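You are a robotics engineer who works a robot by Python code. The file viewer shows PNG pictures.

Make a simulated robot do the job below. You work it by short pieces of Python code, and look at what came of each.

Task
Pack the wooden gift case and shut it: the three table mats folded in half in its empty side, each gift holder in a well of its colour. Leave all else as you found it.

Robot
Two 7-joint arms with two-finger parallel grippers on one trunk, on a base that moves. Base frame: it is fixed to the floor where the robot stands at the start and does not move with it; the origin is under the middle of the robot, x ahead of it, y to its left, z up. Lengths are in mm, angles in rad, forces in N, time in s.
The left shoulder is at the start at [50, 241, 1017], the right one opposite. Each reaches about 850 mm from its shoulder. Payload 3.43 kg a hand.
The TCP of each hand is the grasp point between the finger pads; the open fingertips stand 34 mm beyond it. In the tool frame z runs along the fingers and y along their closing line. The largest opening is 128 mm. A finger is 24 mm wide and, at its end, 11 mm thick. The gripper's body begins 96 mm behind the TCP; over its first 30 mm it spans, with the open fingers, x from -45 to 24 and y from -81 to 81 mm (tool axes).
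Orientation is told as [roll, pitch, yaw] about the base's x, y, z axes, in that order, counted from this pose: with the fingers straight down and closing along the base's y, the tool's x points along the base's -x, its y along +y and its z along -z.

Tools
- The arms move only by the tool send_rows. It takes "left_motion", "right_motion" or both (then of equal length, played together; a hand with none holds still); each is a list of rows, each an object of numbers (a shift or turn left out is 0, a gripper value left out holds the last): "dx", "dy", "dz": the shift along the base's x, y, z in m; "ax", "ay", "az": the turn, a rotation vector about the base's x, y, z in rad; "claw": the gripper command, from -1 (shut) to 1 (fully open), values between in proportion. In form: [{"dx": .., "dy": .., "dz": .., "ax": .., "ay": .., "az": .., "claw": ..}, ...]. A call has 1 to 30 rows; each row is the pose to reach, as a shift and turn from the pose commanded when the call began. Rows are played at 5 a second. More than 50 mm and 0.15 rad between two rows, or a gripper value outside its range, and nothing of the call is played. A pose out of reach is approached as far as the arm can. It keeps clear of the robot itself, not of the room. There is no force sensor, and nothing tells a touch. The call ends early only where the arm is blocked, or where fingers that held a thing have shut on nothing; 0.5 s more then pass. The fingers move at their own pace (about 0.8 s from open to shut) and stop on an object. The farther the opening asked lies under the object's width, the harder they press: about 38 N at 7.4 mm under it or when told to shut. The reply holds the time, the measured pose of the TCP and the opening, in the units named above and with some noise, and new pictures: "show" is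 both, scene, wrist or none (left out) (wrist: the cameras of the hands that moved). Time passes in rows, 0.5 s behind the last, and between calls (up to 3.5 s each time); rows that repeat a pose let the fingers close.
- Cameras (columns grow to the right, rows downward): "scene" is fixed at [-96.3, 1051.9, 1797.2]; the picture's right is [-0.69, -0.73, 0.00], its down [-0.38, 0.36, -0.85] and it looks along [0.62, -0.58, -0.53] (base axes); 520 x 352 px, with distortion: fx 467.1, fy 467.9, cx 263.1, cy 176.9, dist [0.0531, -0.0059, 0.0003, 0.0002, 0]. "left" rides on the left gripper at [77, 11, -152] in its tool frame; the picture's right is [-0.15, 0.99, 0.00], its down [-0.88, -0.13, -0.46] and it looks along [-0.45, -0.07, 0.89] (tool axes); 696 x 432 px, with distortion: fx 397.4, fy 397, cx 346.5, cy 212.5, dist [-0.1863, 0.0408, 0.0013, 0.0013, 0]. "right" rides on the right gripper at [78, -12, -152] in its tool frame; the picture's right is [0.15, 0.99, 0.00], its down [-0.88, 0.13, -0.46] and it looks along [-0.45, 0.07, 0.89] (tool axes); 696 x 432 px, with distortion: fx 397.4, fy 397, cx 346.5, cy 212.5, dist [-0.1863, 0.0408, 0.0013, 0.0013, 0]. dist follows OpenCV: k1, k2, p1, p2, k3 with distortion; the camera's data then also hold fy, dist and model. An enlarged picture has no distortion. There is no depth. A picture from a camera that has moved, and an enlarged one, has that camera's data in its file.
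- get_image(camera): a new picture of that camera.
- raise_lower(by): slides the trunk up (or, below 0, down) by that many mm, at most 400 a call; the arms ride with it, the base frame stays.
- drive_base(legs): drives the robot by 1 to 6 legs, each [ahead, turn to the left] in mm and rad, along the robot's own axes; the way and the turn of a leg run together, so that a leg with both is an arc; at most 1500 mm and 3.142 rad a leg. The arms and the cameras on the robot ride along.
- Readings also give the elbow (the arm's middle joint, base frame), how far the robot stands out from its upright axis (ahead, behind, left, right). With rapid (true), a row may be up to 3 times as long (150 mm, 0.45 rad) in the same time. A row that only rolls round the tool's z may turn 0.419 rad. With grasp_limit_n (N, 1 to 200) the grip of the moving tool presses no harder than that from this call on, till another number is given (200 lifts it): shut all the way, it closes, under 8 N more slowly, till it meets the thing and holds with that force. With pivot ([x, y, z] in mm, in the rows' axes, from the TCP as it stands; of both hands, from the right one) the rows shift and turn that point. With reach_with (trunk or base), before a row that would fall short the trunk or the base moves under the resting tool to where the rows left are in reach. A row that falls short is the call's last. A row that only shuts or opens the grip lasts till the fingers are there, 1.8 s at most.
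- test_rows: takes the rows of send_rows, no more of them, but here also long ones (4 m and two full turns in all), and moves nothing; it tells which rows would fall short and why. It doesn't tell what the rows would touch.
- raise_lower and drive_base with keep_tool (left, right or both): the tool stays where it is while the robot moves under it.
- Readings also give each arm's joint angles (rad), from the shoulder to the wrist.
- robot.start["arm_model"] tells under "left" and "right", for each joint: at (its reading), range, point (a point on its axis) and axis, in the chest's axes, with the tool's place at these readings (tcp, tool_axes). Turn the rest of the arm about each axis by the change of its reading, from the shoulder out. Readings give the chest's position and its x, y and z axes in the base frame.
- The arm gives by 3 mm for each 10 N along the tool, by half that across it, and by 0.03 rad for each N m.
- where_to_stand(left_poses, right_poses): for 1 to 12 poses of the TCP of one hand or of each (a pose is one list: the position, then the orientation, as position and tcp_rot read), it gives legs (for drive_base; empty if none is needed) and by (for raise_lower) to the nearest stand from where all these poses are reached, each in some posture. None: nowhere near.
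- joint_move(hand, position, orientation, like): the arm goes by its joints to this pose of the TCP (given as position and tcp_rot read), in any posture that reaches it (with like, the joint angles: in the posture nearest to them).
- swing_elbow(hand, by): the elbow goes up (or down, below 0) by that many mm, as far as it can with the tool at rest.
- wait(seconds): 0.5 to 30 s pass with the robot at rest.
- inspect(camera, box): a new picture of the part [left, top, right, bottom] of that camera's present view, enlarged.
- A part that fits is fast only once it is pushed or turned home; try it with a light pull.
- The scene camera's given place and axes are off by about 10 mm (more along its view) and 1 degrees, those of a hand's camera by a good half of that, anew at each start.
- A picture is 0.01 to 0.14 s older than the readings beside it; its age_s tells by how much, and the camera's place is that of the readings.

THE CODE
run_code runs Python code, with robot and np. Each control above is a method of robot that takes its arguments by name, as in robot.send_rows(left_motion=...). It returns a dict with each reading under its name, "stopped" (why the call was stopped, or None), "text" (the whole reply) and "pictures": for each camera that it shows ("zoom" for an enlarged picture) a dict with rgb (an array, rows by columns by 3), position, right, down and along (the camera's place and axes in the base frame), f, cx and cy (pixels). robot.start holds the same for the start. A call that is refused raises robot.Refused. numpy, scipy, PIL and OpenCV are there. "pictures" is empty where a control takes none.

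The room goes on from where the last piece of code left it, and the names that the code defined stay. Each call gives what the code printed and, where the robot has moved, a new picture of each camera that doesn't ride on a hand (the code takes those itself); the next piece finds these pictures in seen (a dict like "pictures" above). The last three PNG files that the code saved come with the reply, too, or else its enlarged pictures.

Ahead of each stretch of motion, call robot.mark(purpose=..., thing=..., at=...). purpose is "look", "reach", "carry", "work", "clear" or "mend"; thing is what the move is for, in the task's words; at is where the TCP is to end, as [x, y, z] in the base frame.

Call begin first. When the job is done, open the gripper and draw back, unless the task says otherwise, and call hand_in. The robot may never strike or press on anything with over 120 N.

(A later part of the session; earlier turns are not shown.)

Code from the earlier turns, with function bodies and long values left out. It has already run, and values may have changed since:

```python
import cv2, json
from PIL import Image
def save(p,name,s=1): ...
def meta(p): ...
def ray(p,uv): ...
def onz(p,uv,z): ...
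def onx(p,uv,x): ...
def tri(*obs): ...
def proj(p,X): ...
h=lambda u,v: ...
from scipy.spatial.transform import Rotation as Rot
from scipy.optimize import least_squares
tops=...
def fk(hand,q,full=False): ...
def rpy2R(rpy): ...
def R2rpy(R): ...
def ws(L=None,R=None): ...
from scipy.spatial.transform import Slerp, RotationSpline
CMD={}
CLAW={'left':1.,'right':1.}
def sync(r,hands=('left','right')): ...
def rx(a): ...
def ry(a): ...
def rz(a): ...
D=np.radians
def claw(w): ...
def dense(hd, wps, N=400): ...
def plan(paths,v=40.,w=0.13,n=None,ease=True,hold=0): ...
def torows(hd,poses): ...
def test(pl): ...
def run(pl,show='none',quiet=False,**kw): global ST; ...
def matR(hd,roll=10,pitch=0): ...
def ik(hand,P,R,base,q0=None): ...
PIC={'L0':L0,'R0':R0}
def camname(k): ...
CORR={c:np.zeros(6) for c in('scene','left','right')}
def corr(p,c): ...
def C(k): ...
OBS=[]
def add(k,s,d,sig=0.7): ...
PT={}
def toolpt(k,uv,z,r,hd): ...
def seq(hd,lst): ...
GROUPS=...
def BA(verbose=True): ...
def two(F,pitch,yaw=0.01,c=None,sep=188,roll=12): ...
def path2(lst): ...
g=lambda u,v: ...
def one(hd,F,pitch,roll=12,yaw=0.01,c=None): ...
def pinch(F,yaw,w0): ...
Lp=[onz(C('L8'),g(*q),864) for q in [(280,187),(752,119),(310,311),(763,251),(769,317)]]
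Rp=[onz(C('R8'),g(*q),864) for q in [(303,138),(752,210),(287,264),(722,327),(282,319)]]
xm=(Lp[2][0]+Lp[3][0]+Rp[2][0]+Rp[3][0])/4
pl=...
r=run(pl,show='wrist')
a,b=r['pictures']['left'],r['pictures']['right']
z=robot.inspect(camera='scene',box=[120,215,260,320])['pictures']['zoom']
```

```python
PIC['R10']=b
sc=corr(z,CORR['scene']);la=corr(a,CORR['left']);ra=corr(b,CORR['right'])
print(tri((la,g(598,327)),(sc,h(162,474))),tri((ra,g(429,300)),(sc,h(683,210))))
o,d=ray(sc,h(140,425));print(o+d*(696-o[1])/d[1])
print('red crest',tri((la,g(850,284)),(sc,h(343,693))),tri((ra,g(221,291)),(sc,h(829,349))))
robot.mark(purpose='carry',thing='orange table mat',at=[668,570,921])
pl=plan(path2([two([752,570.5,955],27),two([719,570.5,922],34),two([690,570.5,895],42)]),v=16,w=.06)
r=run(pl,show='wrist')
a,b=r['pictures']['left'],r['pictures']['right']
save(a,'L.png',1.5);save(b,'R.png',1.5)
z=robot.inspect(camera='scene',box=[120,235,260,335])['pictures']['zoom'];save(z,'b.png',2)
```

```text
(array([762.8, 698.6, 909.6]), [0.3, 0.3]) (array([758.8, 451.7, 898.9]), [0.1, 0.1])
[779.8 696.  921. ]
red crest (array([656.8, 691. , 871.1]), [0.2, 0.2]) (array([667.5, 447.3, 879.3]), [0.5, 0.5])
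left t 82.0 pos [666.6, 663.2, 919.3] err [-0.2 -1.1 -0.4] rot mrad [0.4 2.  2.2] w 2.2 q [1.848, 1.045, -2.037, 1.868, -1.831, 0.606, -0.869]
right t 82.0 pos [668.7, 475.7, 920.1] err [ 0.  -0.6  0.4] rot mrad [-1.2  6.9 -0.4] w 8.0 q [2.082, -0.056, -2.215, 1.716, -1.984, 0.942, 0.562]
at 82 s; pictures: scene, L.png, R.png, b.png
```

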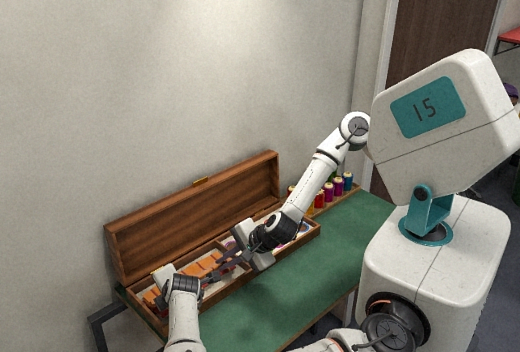

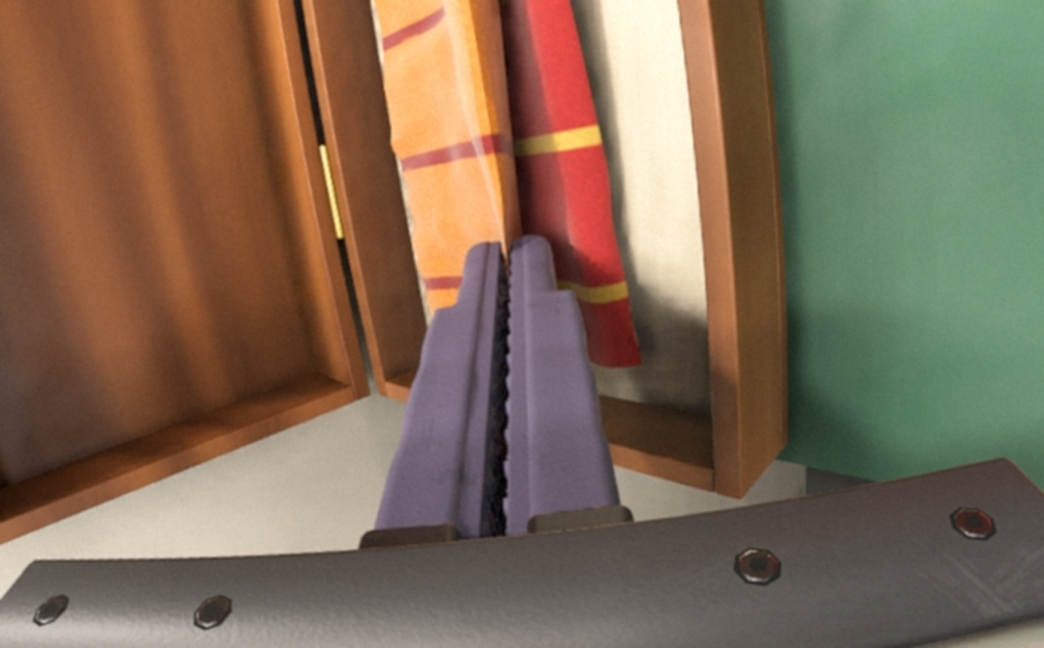

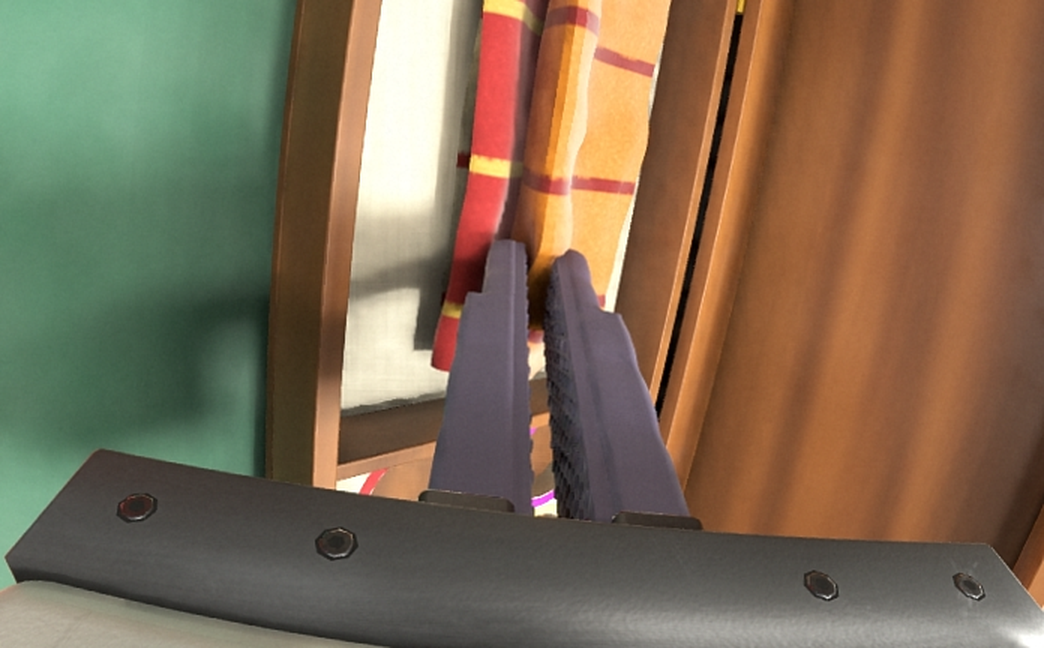

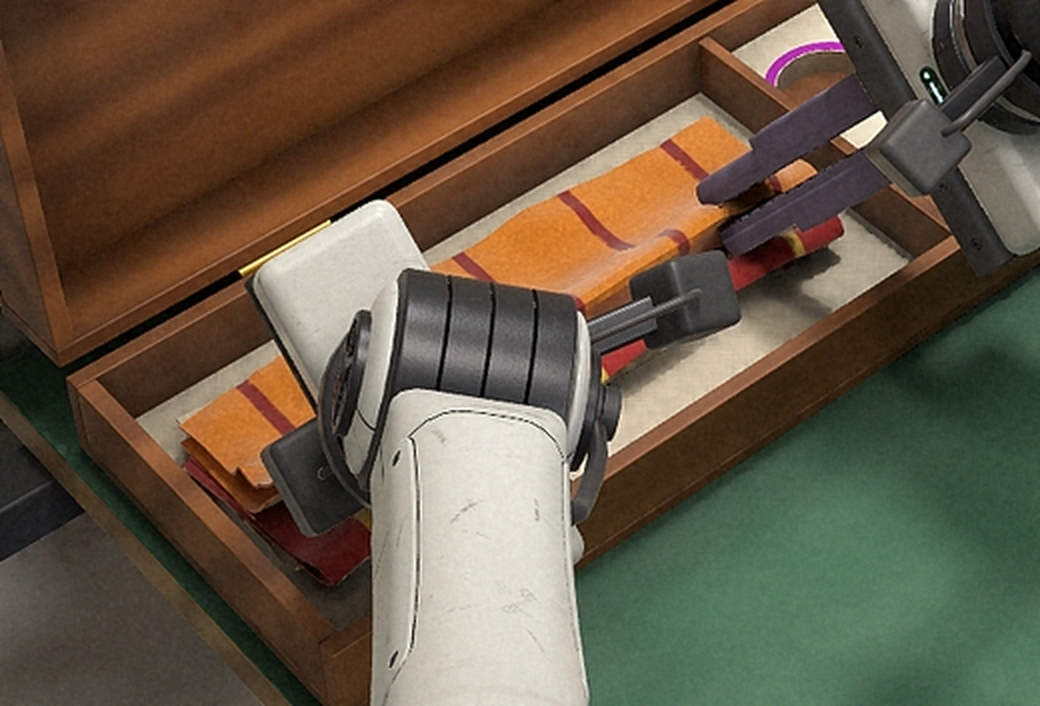

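```python
robot.mark(purpose='clear',thing='orange table mat',at=[635,570,960])
w=two([690,570.5,895],42,c=claw(22));CLAW.update(left=claw(22),right=claw(22))
pl=plan(path2([two([656,570.5,935],40,c=claw(24))]),v=15)
pl={hd:[w[hd]]*2+pl[hd] for hd in pl}
r=run(pl,show='wrist')
a,b=r['pictures']['left'],r['pictures']['right']
save(a,'L.png',1.5);save(b,'R.png',1.5)
z=robot.inspect(camera='scene',box=[120,235,260,335])['pictures']['zoom'];save(z,'b.png',2)
```

```text
left t 84.6 pos [633.7, 663.6, 960.9] err [ 0.  -0.7  0.4] rot mrad [1.2 1.9 1.7] w 22.2 q [1.984, 1.133, -2.032, 1.977, -1.714, 0.744, -0.92]
right t 84.6 pos [636.4, 475.8, 960.7] err [ 0.8 -0.5  0.2] rot mrad [ 1.   0.2 -1. ] w 22.0 q [2.19, -0.031, -2.129, 1.796, -1.85, 0.986, 0.524]
at 85 s; pictures: scene, L.png, R.png, b.png
```

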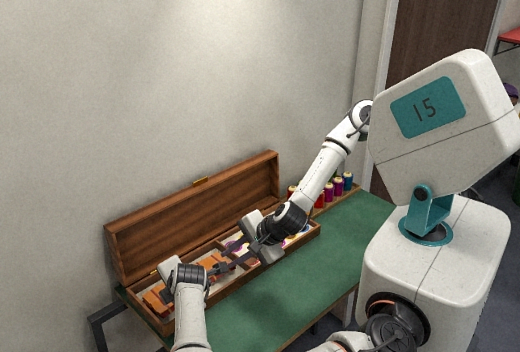

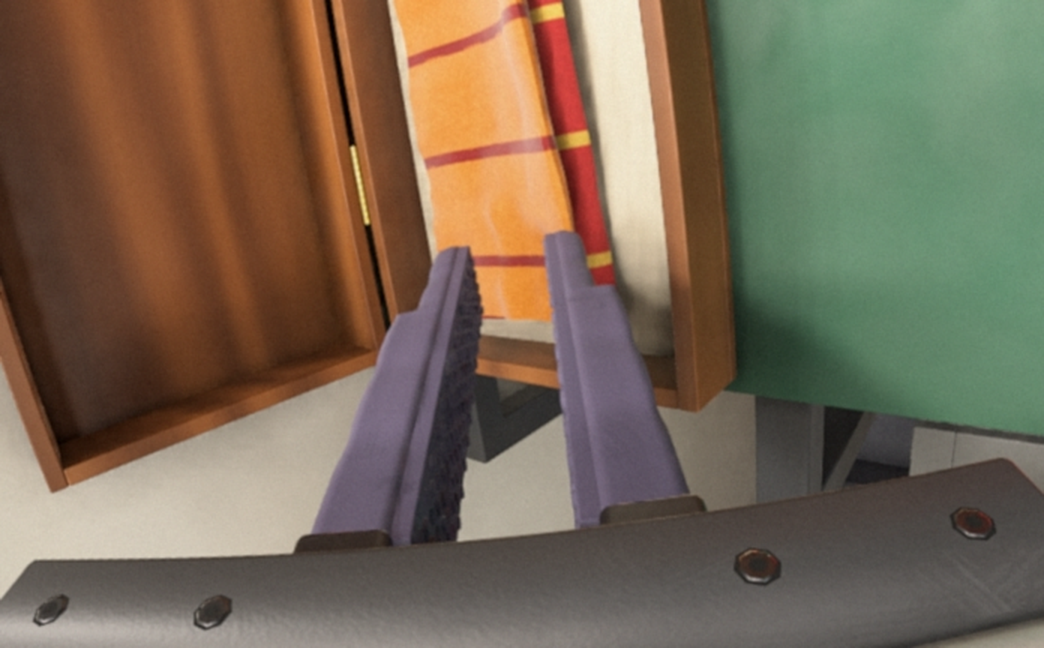

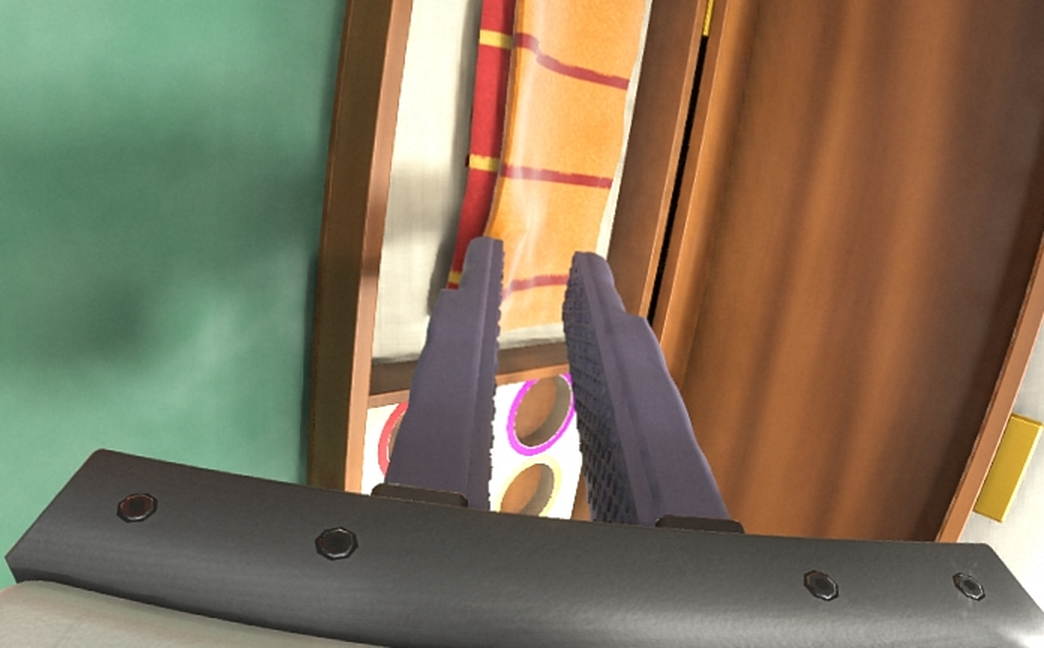

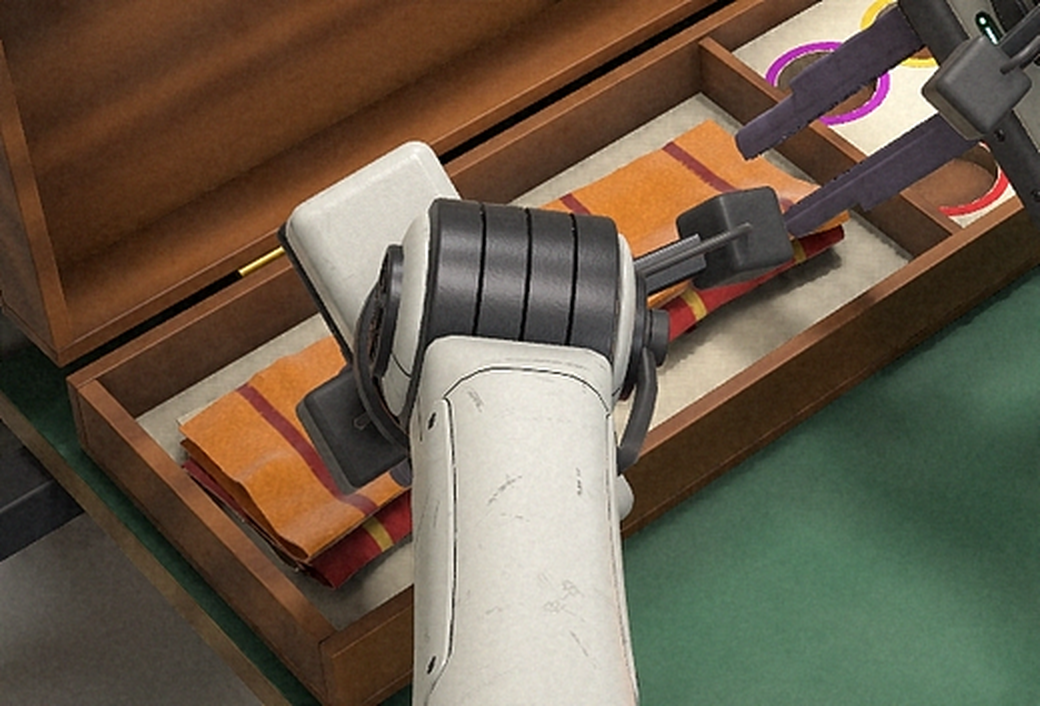

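```python
from scipy.ndimage import map_coordinates, gaussian_filter
PIC['R11']=b;PIC['L11']=a
WCOL={'wB0':'g','wB1':'r','wB2':'b','wB3':'y','wB4':'p','wF0':'b','wF1':'y','wF2':'p','wF3':'g','wF4':'r'}
for i in range(5):
    PT.setdefault('wB%d'%i,PT['wB0']+(PT['wB4']-PT['wB0'])*i/4)
    PT.setdefault('wF%d'%i,PT['wF4']-(PT['wB4']-PT['wB0'])*(4-i)/4)
def ringfit(p,X,R=26.,search=3.5,n=72,ret=False):
    img=p['rgb'].astype(float);sat=(img.max(2)-img.min(2))
    X=np.array(X,float).copy();ok=False
    for it in range(2):
        th=np.linspace(0,2*np.pi,n,endpoint=False);rr=np.linspace(R-search,R+search,57);pts=[]
        for t in th:
            P=X+np.c_[rr*np.cos(t),rr*np.sin(t),0*rr]
            if ((P[0]-p['position'])@p['along'])<30: continue
            uv=proj(p,P)
            if uv.min()<1 or uv[:,0].max()>img.shape[1]-2 or uv[:,1].max()>img.shape[0]-2: continue
            s=map_coordinates(sat,[uv[:,1],uv[:,0]],order=1);v=map_coordinates(img.min(2),[uv[:,1],uv[:,0]],order=1)
            gr=-np.gradient(gaussian_filter(s,2));j=np.argmax(gr)
            if j<6 or j>50: continue
            a_,b_=s[max(j-12,0):j-3].max(),s[j+4:j+12].min()
            if a_-b_<25 or v[j+4:j+12].max()<130 or b_>60: continue
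            w_=np.clip(gr[j-5:j+6],0,None)**2;rj=(rr[j-5:j+6]*w_).sum()/w_.sum()
            pts.append(X[:2]+rj*np.array([np.cos(t),np.sin(t)]))
        if len(pts)<n*0.5: return None
        pts=np.array(pts);f=lambda x:np.linalg.norm(pts-x[:2],axis=1)-x[2]
        s_=least_squares(f,[X[0],X[1],R],loss='cauchy',f_scale=.3);X[:2]=s_.x[:2];R=s_.x[2];search=2.5
    inl=np.abs(s_.fun)<.6
    return X,R,inl.sum()/n,np.std(s_.fun[inl])
def addrings(k,names=WCOL,sig=0.35,minfrac=.6):
    global OBS
    p=C(k);OBS[:]=[o for o in OBS if not(o[0]==k and o[1] in names)];out=[]
    for n in names:
        f=ringfit(p,PT[n])
        if f and f[2]>=minfrac:
            OBS.append((k,n,tuple(proj(p,f[0])[0]),sig*(p['f']/400)**.5 if k[0]!='S' else .5));out.append('%s d=%s R=%.1f n=%.2f sd=%.2f'%(n,(f[0]-PT[n])[:2],f[1],f[2],f[3]))
    print(k,out)
for k in ['L1','L3','L4','R4','R5','L8','R8','R8z','L8z','L9','R9','R10','R11','S_wells']: addrings(k)
```

```text
L1 ['wB0 d=[ 0.4 -0.6] R=26.1 n=0.68 sd=0.20']
L3 ['wB0 d=[ 0.6 -0.9] R=26.1 n=0.72 sd=0.23', 'wB1 d=[ 0.5 -0.7] R=26.0 n=0.83 sd=0.25', 'wF0 d=[ 0.7 -0.8] R=26.0 n=0.82 sd=0.25']
L4 []
R4 ['wB3 d=[-0.3 -0.6] R=26.1 n=0.75 sd=0.19', 'wB4 d=[-0.4 -0.4] R=26.2 n=1.00 sd=0.18', 'wF0 d=[-1.2 -0.3] R=25.9 n=0.68 sd=0.24']
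R5 ['wB4 d=[ 0.  -0.7] R=26.1 n=0.81 sd=0.15', 'wF4 d=[ 0.3 -0.6] R=26.1 n=0.65 sd=0.12']
L8 ['wB4 d=[ 0.5 -0.3] R=26.0 n=0.74 sd=0.15', 'wF2 d=[ 0.5 -0.5] R=26.1 n=1.00 sd=0.11', 'wF3 d=[ 0.4 -0.4] R=26.1 n=0.99 sd=0.13', 'wF4 d=[ 0.4 -0.3] R=26.1 n=0.94 sd=0.15']
R8 ['wB0 d=[-0.8 -1. ] R=26.1 n=0.72 sd=0.13', 'wF0 d=[-0.5 -0.8] R=26.0 n=1.00 sd=0.12', 'wF1 d=[-0.3 -0.8] R=26.1 n=1.00 sd=0.18', 'wF2 d=[-0.1 -0.7] R=26.1 n=1.00 sd=0.13']
R8z ['wB0 d=[-0.6 -0.9] R=26.1 n=1.00 sd=0.08', 'wB1 d=[-0.5 -1. ] R=26.1 n=0.65 sd=0.08', 'wF0 d=[-0.3 -0.8] R=26.0 n=1.00 sd=0.06', 'wF1 d=[-0.1 -0.8] R=26.2 n=1.00 sd=0.07', 'wF2 d=[ 0.1 -0.8] R=26.2 n=1.00 sd=0.06']
L8z ['wB3 d=[ 0.8 -0.5] R=26.1 n=0.61 sd=0.07', 'wB4 d=[ 0.4 -0.4] R=26.0 n=0.99 sd=0.09', 'wF2 d=[ 0.5 -0.5] R=26.1 n=1.00 sd=0.07', 'wF3 d=[ 0.4 -0.4] R=26.1 n=0.99 sd=0.07', 'wF4 d=[ 0.4 -0.4] R=26.1 n=0.92 sd=0.08']
L9 ['wF2 d=[ 0.6 -0.3] R=26.1 n=0.61 sd=0.09', 'wF3 d=[ 0.7 -0.2] R=26.2 n=0.89 sd=0.10', 'wF4 d=[ 0.6 -0.1] R=26.2 n=0.99 sd=0.14']
R9 ['wF0 d=[-0.5 -0.7] R=26.0 n=1.00 sd=0.13', 'wF2 d=[-0.1 -0.8] R=26.0 n=0.67 sd=0.11']
R10 ['wB4 d=[-0.2 -0.5] R=26.2 n=0.82 sd=0.16', 'wF4 d=[ 0.1 -0.5] R=26.1 n=0.79 sd=0.15']
R11 []
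S_wells ['wB0 d=[-0.3  0.2] R=26.1 n=0.90 sd=0.21', 'wB1 d=[-0.2  0.2] R=26.2 n=0.83 sd=0.19', 'wB2 d=[-0.1  0.2] R=26.0 n=0.96 sd=0.19', 'wB3 d=[0.1 0.3] R=26.2 n=0.64 sd=0.20', 'wB4 d=[-0.   0.2] R=26.2 n=0.68 sd=0.16', 'wF0 d=[0.  0.2] R=26.0 n=0.99 sd=0.19', 'wF1 d=[-0.1  0.3] R=26.3 n=0.78 sd=0.21', 'wF2 d=[0.1 0.3] R=26.2 n=0.96 sd=0.18', 'wF3 d=[0.2 0.3] R=26.2 n=0.94 sd=0.17', 'wF4 d=[0.3 0.3] R=26.3 n=0.61 sd=0.14']
at 85 s; pictures: none, as the robot has not moved
```

```python
add('L3',1,dict(hr1=(43,218),hy2=(105,208),hg1=(28,160),hr2=(86,148),hy1=(11,106),hp1=(73,88),hp2=(63,28)),1.2)
add('R3',1,dict(hr2=(624,41),hg1=(682,62),hp1=(611,99),hy1=(671,117),hp2=(597,159),hb1=(659,173),hb2=(583,218),hg2=(643,227)),1.2)
add('S_holders',2,{'h'+k:v for k,v in tops.items() if k not in('y2','b2')},1)
GROUPS[1]=(list(WCOL),.1);GROUPS[2]=(['h'+k for k in tops],.2)
BA('hw')
PIC['S_h3']=robot.inspect(camera='scene',box=[283,175,335,220])['pictures']['zoom'];save(PIC['S_h3'],'a.png',2)
Image.fromarray(PIC['R1']['rgb']).crop((570,0,696,290)).resize((504,1160),Image.LANCZOS).save('b.png')
```

```text
scene [ -7.    6.3   6.5 -11.5  -2.6  -5.1] sd [3.3 3.2 2.  2.3 2.2 1.6]
left [ 2.4 -0.2 11.   1.3  0.7  2.8] sd [0.8 0.8 0.8 2.2 2.  1.4]
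right [-5.5 -1.5  1.6  1.3  6.8 -6.9] sd [0.7 0.7 0.8 2.  1.7 1.1]
hb1 [791.2 -60.  926.6] [1.1 1.1 1. ]
hb2 [ 722.9 -111.4  926.6] [1.  0.8 1. ]
hg1 [789.2  40.2 926.5] [1.3 1.  1. ]
hg2 [ 791.7 -111.3  926.6] [1.2 1.1 1. ]
hp1 [721.4  -9.5 926.6] [0.9 0.8 1. ]
hp2 [721.3 -59.9 926.6] [0.9 0.9 1. ]
hr1 [790.3  92.4 926.5] [1.2 1.1 1. ]
hr2 [721.6  40.3 926.6] [0.9 0.8 1. ]
hy1 [790.9  -9.3 926.6] [1.  0.9 1. ]
hy2 [719.8  92.6 926.6] [0.9 0.7 1. ]
wB0 [741.5 183.8 877.5] [0.5 0.5 0.9]
wB1 [741.  236.8 877.5] [0.5 0.5 0.9]
wB2 [740.4 289.8 877.5] [0.8 0.7 0.9]
wB3 [740.2 342.8 877.5] [0.6 0.5 0.9]
wB4 [739.7 395.7 877.5] [0.6 0.5 0.9]
wF0 [667.5 183.2 877.5] [0.5 0.5 0.9]
wF1 [667.1 236.2 877.5] [0.5 0.5 0.9]
wF2 [666.8 289.2 877.5] [0.5 0.5 0.9]
wF3 [666.2 342.1 877.5] [0.5 0.5 0.9]
wF4 [665.7 395.1 877.5] [0.5 0.5 0.9]
L0 rms 0.41 max 0.78; L1 rms 0.25 max 0.70; L2 rms 0.21 max 0.44; L3 rms 1.15 max 2.64; L4 rms 0.46 max 0.93; L8 rms 0.04 max 0.06; L8z rms 0.07 max 0.12; L9 rms 0.05 max 0.09; R0z rms 0.36 max 0.79; R1 rms 0.45 max 1.18; R10 rms 0.02 max 0.03; R2 rms 0.29 max 0.49; R3 rms 0.86 max 1.94; R4 rms 0.31 max 0.87; R5 rms 0.06 max 0.09; R8 rms 0.05 max 0.09; R8z rms 0.07 max 0.15; R9 rms 0.04 max 0.06; S_case rms 0.76 max 1.88; S_holders rms 0.87 max 2.78; S_m1 rms 0.51 max 1.14; S_m2 rms 0.26 max 0.51; S_m3 rms 0.31 max 0.69; S_wells rms 0.17 max 0.39;
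at 85 s; pictures: a.png, b.png
```

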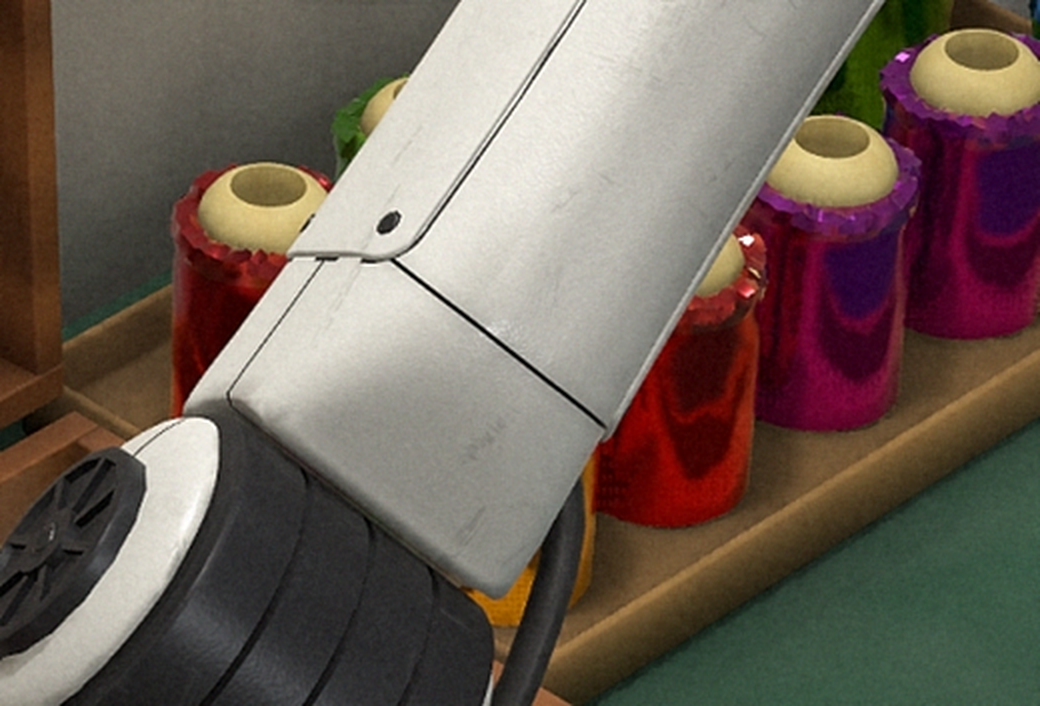

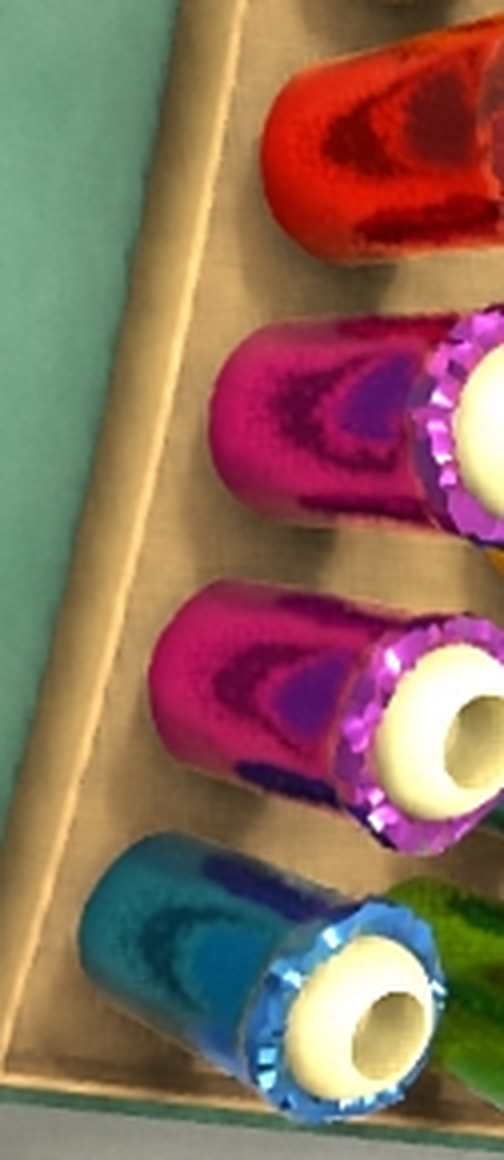

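```python
def circ(X,r,n=60):
    t=np.linspace(0,2*np.pi,n);return np.array(X,float)+np.c_[r*np.cos(t),r*np.sin(t),0*t]
def overlay(p,circles,box=None,s=3,name='a.png',ret=False):
    im=p['rgb'];H_,W_=im.shape[:2];box=box or (0,0,W_,H_)
    im=cv2.resize(np.ascontiguousarray(im[box[1]:box[3],box[0]:box[2]]),None,fx=s,fy=s,interpolation=cv2.INTER_CUBIC)
    for P,col in circles:
        uv=(proj(p,P)-box[:2]+.5)*s-.5
        for u in uv: cv2.circle(im,(int(round(u[0]*16)),int(round(u[1]*16))),16,col,-1,cv2.LINE_AA,4)
    if ret: return im
    Image.fromarray(im).save(name)
def hm(n,r=19,zb=862.5,zc=917):
    x,y,z=PT[n];return [(circ([x,y,zb],r),(255,255,255)),(circ([x,y,zc],r),(0,255,255)),(circ([x,y,z],7.5,30),(255,0,0))]
overlay(C('S_holders'),hm('hy2')+hm('hr1')+hm('hp1'),(60,130,330,320),4,'a.png')
overlay(C('R1'),hm('hb2')+hm('hp2'),(570,130,696,290),6,'b.png')
overlay(C('R8z'),[(circ(PT[n],20.5),(0,0,0)) for n in('wF0','wF1')]+[(circ(PT[n]-[0,0,13],20.5),(0,255,255)) for n in('wF0','wF1')],(250,130,500,434),3,'c.png')
```

```text
at 85 s; pictures: a.png, b.png, c.png
```

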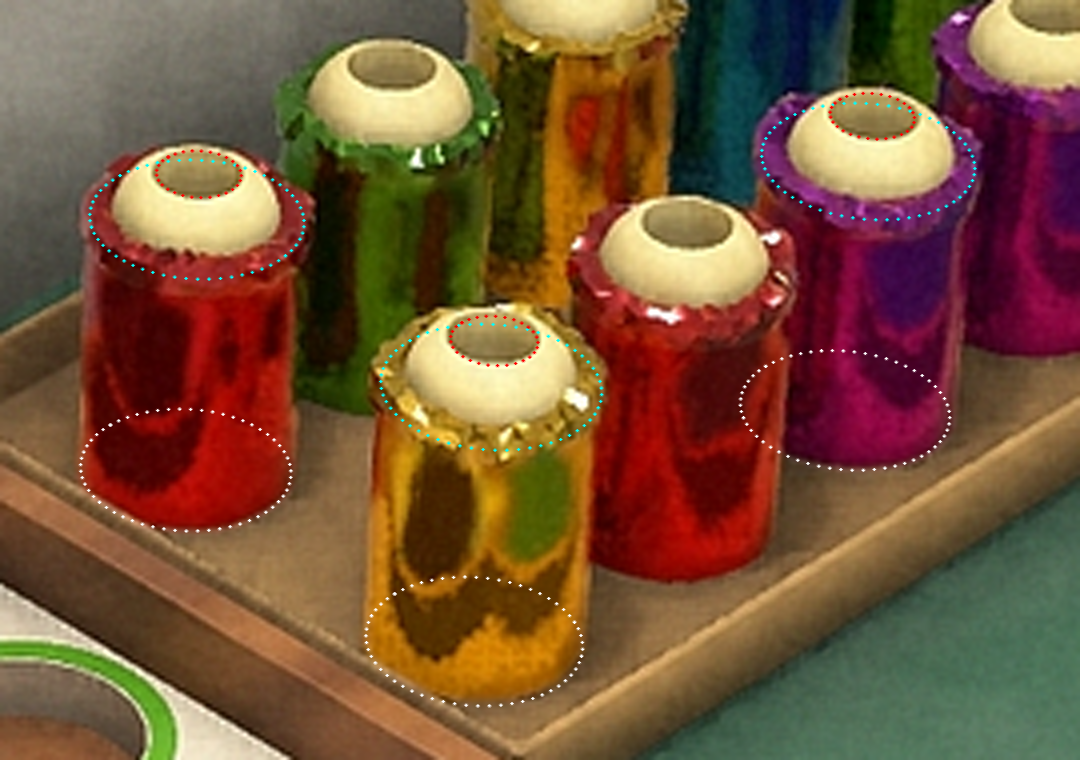

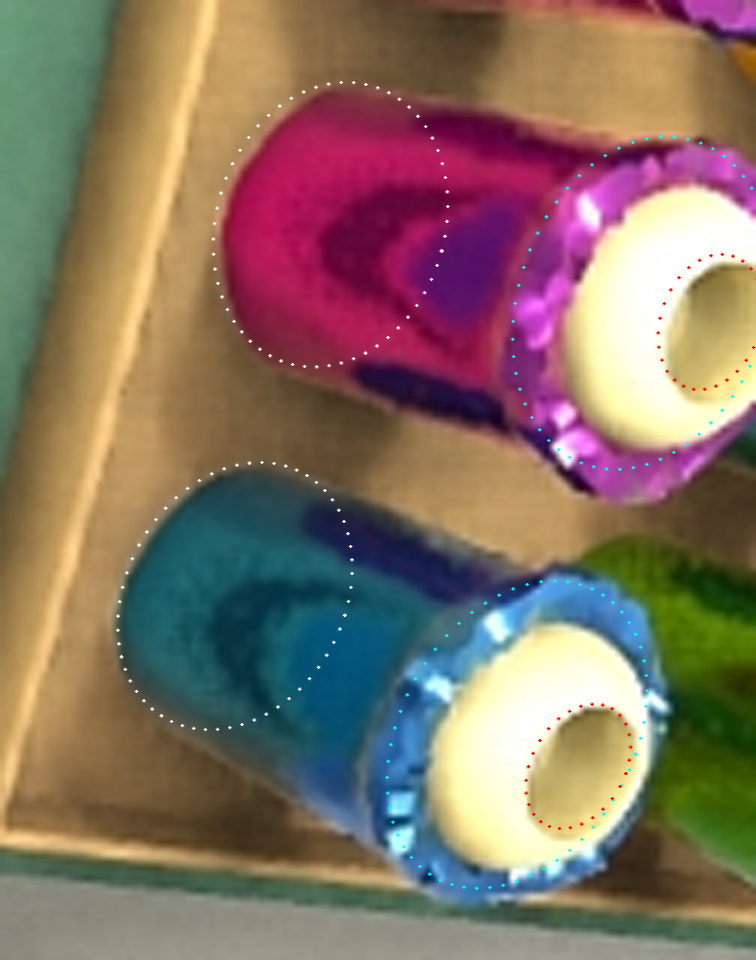

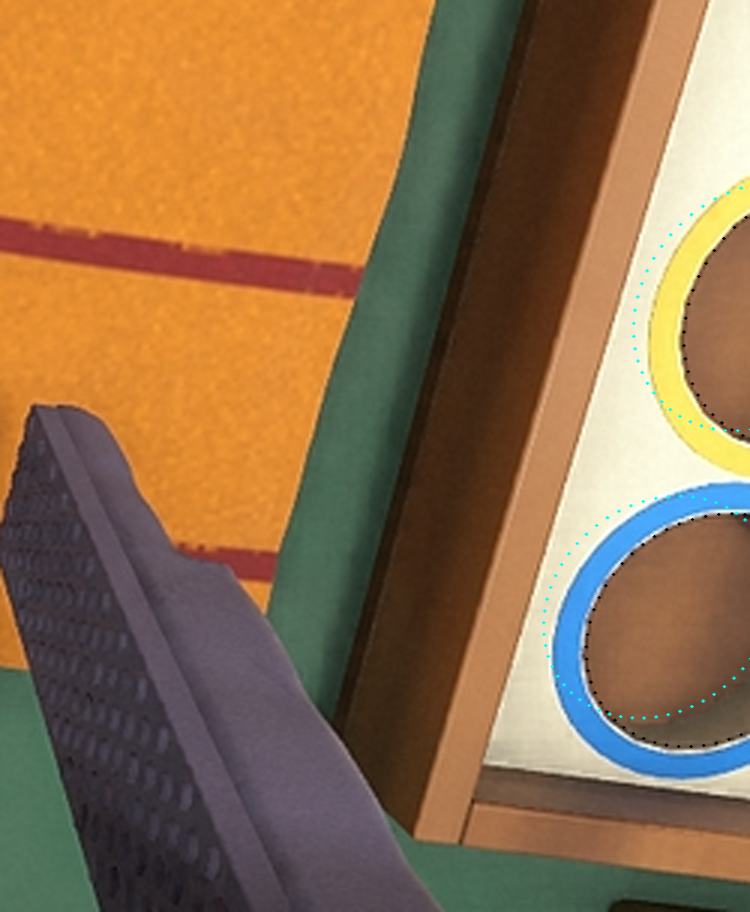

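```python
RH=rz(-D(33))@matR('right',25)
print(RH)
def G2T(G,R=None):
    R=RH if R is None else R
    return np.array(G,float)-22*R[:,2]
ZP=909.5
x,y,_=PT['hy2']
robot.mark(purpose='reach',thing='yellow gift holder',at=G2T([x,y,ZP]).tolist())
Rm=Slerp([0,1],Rot.from_matrix([CMD['right'][1],RH]))(0.55).as_matrix()
pl=plan({'right':[([660,270,1000],Rm,claw(45)),(G2T([x,y,952]),RH,claw(53))]},v=42,w=.12)
print(len(pl['right']),test(pl))
r=run(pl,show='wrist',grasp_limit_n=7)
PIC['R12']=r['pictures']['right'];save(PIC['R12'],'R.png',1.5)
z=robot.inspect(camera='right',box=[200,60,520,300])['pictures']['zoom'];PIC['R12z']=z;save(z,'a.png',1.5)
z=robot.inspect(camera='scene',box=[225,110,385,270])['pictures']['zoom'];save(z,'b.png',2)
```

```text
[[ 0.5  0.8  0.2]
 [ 0.8 -0.5  0.4]
 [ 0.4  0.  -0.9]]
12 every row is in reach
right t 87.6 pos [714.7, 84.1, 971.6] err [-0.  -0.7 -0.3] rot mrad [-0.3  0.2 -3.2] w 52.0 q [2.185, 1.234, -2.138, 1.74, -1.229, 1.147, -0.363]
at 88 s; pictures: scene, R.png, a.png, b.png
```

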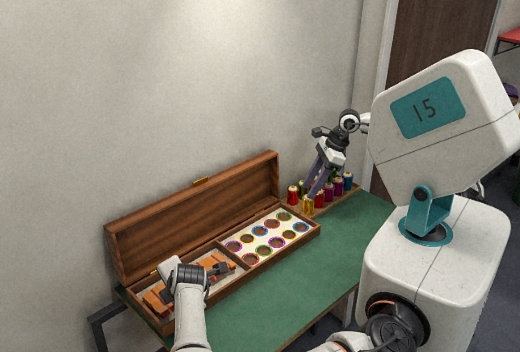

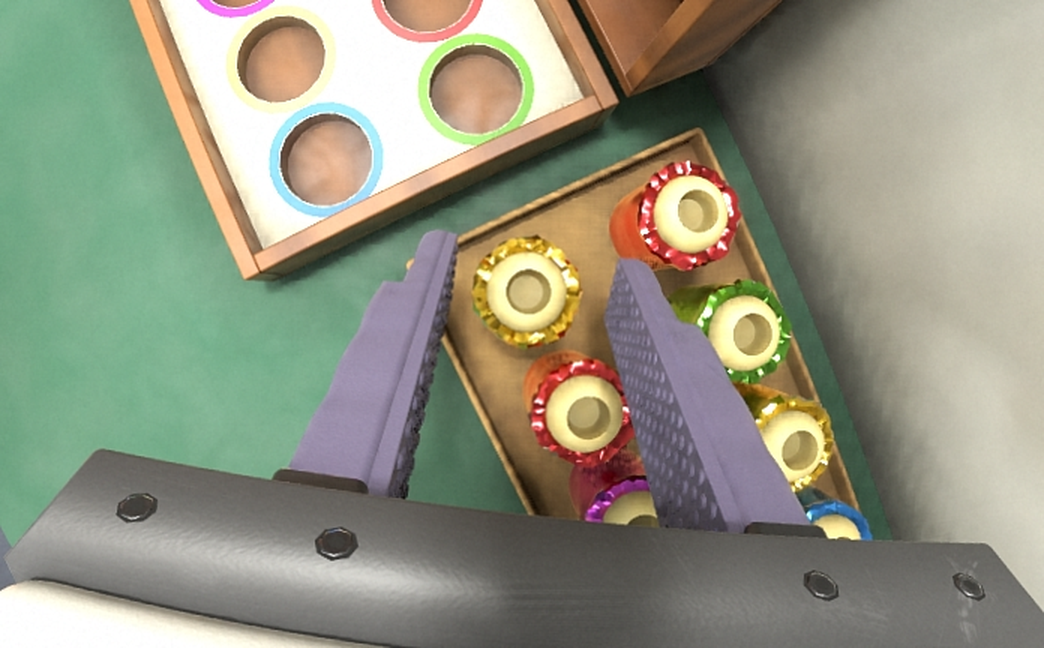

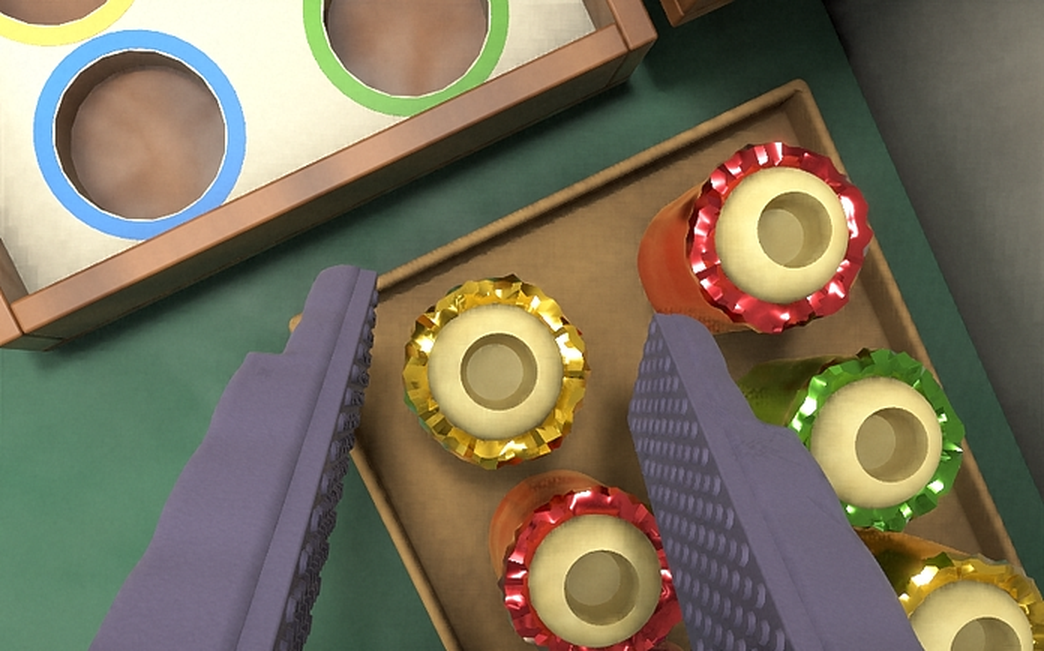

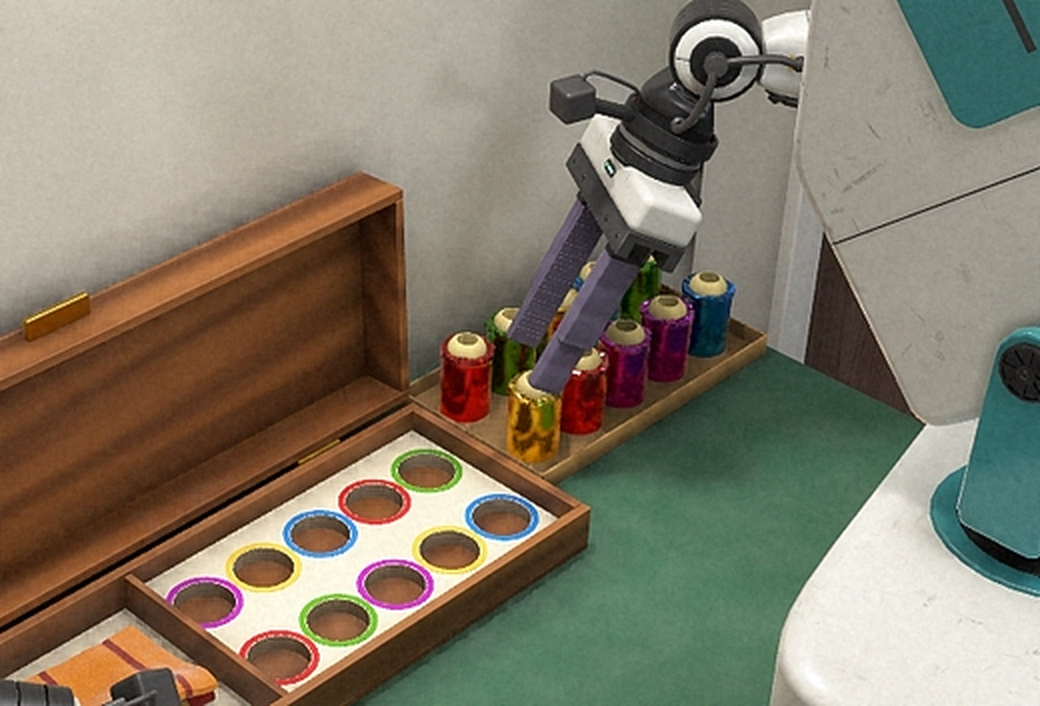

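```python
def holefit(p,X,R=7.5,search=3.,n=48):
    img=p['rgb'].astype(float).mean(2);X=np.array(X,float).copy()
    for it in range(3):
        th=np.linspace(0,2*np.pi,n,endpoint=False);rr=np.linspace(R-search,R+search,49);pts=[]
        for t in th:
            P=X+np.c_[rr*np.cos(t),rr*np.sin(t),0*rr];uv=proj(p,P)
            if uv.min()<1 or uv[:,0].max()>img.shape[1]-2 or uv[:,1].max()>img.shape[0]-2: continue
            s=map_coordinates(img,[uv[:,1],uv[:,0]],order=1);gr=np.gradient(gaussian_filter(s,1.5));j=np.argmax(gr)
            if j<4 or j>44 or s[j+2:].max()-s[:j-1].min()<12: continue
            w_=np.clip(gr[j-4:j+5],0,None)**2;rj=(rr[j-4:j+5]*w_).sum()/w_.sum();pts.append(X[:2]+rj*np.array([np.cos(t),np.sin(t)]))
        if len(pts)<n*.4: return None
        pts=np.array(pts);s_=least_squares(lambda x:np.r_[np.linalg.norm(pts-x[:2],axis=1)-x[2],(x[2]-7.6)*.5],[X[0],X[1],R],loss='cauchy',f_scale=.25)
        X[:2]=s_.x[:2];R=s_.x[2];search=1.8
    inl=np.abs(s_.fun[:-1])<.4
    return X,R,inl.sum()/n,np.std(s_.fun[:-1][inl])
HN=['h'+k for k in tops]
def addholes(k,names,sig=.4):
    p=C(k);OBS[:]=[o for o in OBS if not(o[0]==k and o[1] in names)];out=[]
    for n in names:
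        f=holefit(p,PT[n])
        if f and f[2]>.6:
            OBS.append((k,n,tuple(proj(p,f[0])[0]),sig*(p['f']/400)**.5 if k[0]!='S' else .5));out.append('%s d=%s R=%.1f n=%.2f'%(n,(f[0]-PT[n])[:2],f[1],f[2]))
    print(k,out)
addholes('R12',HN);addholes('R12z',HN);addrings('R12');addrings('R12z');addholes('S_holders',HN)
OBS[:]=[o for o in OBS if not(o[0] in('L3','R3') and o[1] in HN)]
addholes('R3',HN,.7);addholes('L3',HN,.7)
BA('hw')
```

```text
R12 ['hr1 d=[0.7 0.5] R=8.0 n=1.00', 'hg1 d=[2.3 1.5] R=8.0 n=1.00', 'hy1 d=[ 0.9 -0.2] R=8.0 n=1.00', 'hy2 d=[ 1.  -0.2] R=8.1 n=1.00', 'hr2 d=[-0.4  0.9] R=8.1 n=1.00']
R12z ['hr1 d=[0.9 0.4] R=8.1 n=1.00', 'hg1 d=[2.4 1.3] R=8.2 n=1.00', 'hy2 d=[ 1.1 -0.4] R=8.2 n=1.00', 'hr2 d=[-0.4  0.8] R=8.1 n=1.00']
R12 ['wB0 d=[ 0.4 -0.1] R=26.1 n=0.83 sd=0.12', 'wF0 d=[0.4 0. ] R=26.0 n=0.88 sd=0.15', 'wF1 d=[ 0.4 -0. ] R=26.0 n=0.90 sd=0.13']
R12z ['wF0 d=[ 0.5 -0.1] R=26.1 n=0.89 sd=0.09']
S_holders ['hr1 d=[0.1 0.2] R=7.9 n=0.85', 'hg1 d=[1.7 1.4] R=7.9 n=0.73', 'hy1 d=[0.1 0.2] R=7.8 n=0.81', 'hb1 d=[ 0.1 -0.1] R=7.9 n=0.79', 'hg2 d=[-0.   0.3] R=7.9 n=0.77', 'hy2 d=[ 0.8 -0.7] R=8.0 n=0.90', 'hr2 d=[-0.7  0.8] R=7.9 n=0.81', 'hp1 d=[-0.1 -0.4] R=8.0 n=0.90', 'hp2 d=[ 0.1 -0.7] R=7.9 n=0.77', 'hb2 d=[-1.  -0.2] R=8.0 n=0.81']
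R3 ['hg1 d=[3.1 2.2] R=7.8 n=0.67', 'hy1 d=[1.6 0.5] R=7.9 n=0.92', 'hb1 d=[1.8 0. ] R=7.9 n=0.96', 'hg2 d=[1.5 0.1] R=7.9 n=0.83', 'hr2 d=[0.5 1.5] R=8.0 n=0.98', 'hp1 d=[1.  0.1] R=8.0 n=0.94', 'hp2 d=[ 1.3 -0.6] R=7.9 n=0.98', 'hb2 d=[ 0.2 -0.4] R=7.9 n=0.98']
L3 ['hr1 d=[1.5 0.9] R=7.8 n=0.83', 'hg1 d=[3.4 1.9] R=7.8 n=0.90', 'hy1 d=[2.2 0.2] R=7.8 n=0.85', 'hy2 d=[ 1.6 -0. ] R=7.8 n=0.94', 'hr2 d=[0.6 1.2] R=7.9 n=0.96', 'hp1 d=[ 1.3 -0.2] R=7.9 n=0.94', 'hp2 d=[ 2.  -1.1] R=7.9 n=1.00']
scene [-4.9  8.5  5.1 -9.9 -4.2 -5.6] sd [2.9 2.8 1.8 1.9 1.9 1.4]
left [ 1.8 -1.  10.9 -0.7  2.1  3.4] sd [0.7 0.7 0.7 2.  2.  1.4]
right [-5.4 -1.5  2.   0.9  6.4 -7.7] sd [0.6 0.6 0.7 1.7 1.4 1. ]
hb1 [791.9 -60.  927.1] [0.7 0.7 0.8]
hb2 [ 722.5 -111.4  927.1] [0.7 0.6 0.8]
hg1 [791.1  41.9 927.1] [0.5 0.4 0.8]
hg2 [ 792.4 -111.   927.1] [0.8 0.7 0.8]
hp1 [721.6  -9.6 927.1] [0.6 0.5 0.8]
hp2 [721.9 -60.6 927.1] [0.6 0.6 0.8]
hr1 [790.6  92.9 927.1] [0.5 0.4 0.8]
hr2 [721.1  41.3 927.1] [0.5 0.4 0.8]
hy1 [791.4  -9.  927.1] [0.6 0.5 0.8]
hy2 [720.6  92.3 927. ] [0.5 0.4 0.8]
wB0 [741.9 183.5 877. ] [0.5 0.4 0.8]
wB1 [741.3 236.5 877. ] [0.5 0.4 0.8]
wB2 [740.9 289.6 877. ] [0.7 0.7 0.8]
wB3 [740.4 342.6 877. ] [0.5 0.5 0.8]
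wB4 [740.  395.5 877.1] [0.6 0.4 0.8]
wF0 [667.8 182.9 877.1] [0.5 0.4 0.8]
wF1 [667.3 235.9 877. ] [0.5 0.4 0.8]
wF2 [667.  288.9 877. ] [0.5 0.4 0.8]
wF3 [666.5 341.9 877.1] [0.5 0.4 0.8]
wF4 [666.  394.8 877. ] [0.5 0.4 0.8]
L0 rms 0.47 max 0.79; L1 rms 0.44 max 1.49; L2 rms 0.22 max 0.45; L3 rms 0.10 max 0.20; L4 rms 0.47 max 0.92; L8 rms 0.02 max 0.04; L8z rms 0.04 max 0.08; L9 rms 0.06 max 0.10; R0z rms 0.37 max 0.77; R1 rms 0.41 max 0.92; R10 rms 0.02 max 0.03; R12 rms 0.05 max 0.11; R12z rms 0.05 max 0.09; R2 rms 0.28 max 0.49; R3 rms 0.10 max 0.26; R4 rms 0.32 max 0.86; R5 rms 0.04 max 0.07; R8 rms 0.05 max 0.09; R8z rms 0.06 max 0.14; R9 rms 0.04 max 0.07; S_case rms 0.66 max 1.52; S_holders rms 0.06 max 0.21; S_m1 rms 0.40 max 1.10; S_m2 rms 0.35 max 0.52; S_m3 rms 0.32 max 0.67; S_wells rms 0.11 max 0.28;
at 88 s; pictures: none, as the robot has not moved
```

```python
def Gof(r): 
    R=rpy2R(r['right_tcp_rot']);return np.array(r['right_position'])+22*R[:,2]
def grip_rows(pl,hd,cs):
    P,R,_=pl[hd][-1];pl[hd]+=[(P,R,c) for c in cs];return pl
x,y,_=PT['hy2']
pl=plan({'right':[(G2T([x,y+.4,ZP]),RH)]},v=16)
r=run(grip_rows(pl,'right',[-1]),show='wrist',grasp_limit_n=7)
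z=robot.inspect(camera='right',box=[230,90,490,290])['pictures']['zoom'];save(z,'a.png',1.5)
print('G',Gof(r),holefit(corr(z,CORR['right']),PT['hy2'],8))
z=robot.inspect(camera='scene',box=[275,160,345,225])['pictures']['zoom'];save(z,'b.png',2)
```

```text
right t 90.2 pos [714.8, 84.6, 929.7] err [-0.7 -0.3  0.3] rot mrad [-0.3  0.2 -3.2] w 38.0 q [2.096, 1.243, -2.157, 1.758, -1.272, 1.047, -0.37]
G [719.9  92.4 909.8] (array([720.9,  92.4, 927. ]), np.float64(8.128617437514418), np.float64(1.0), np.float64(0.023016767433969156))
at 90 s; pictures: scene, a.png, b.png
```

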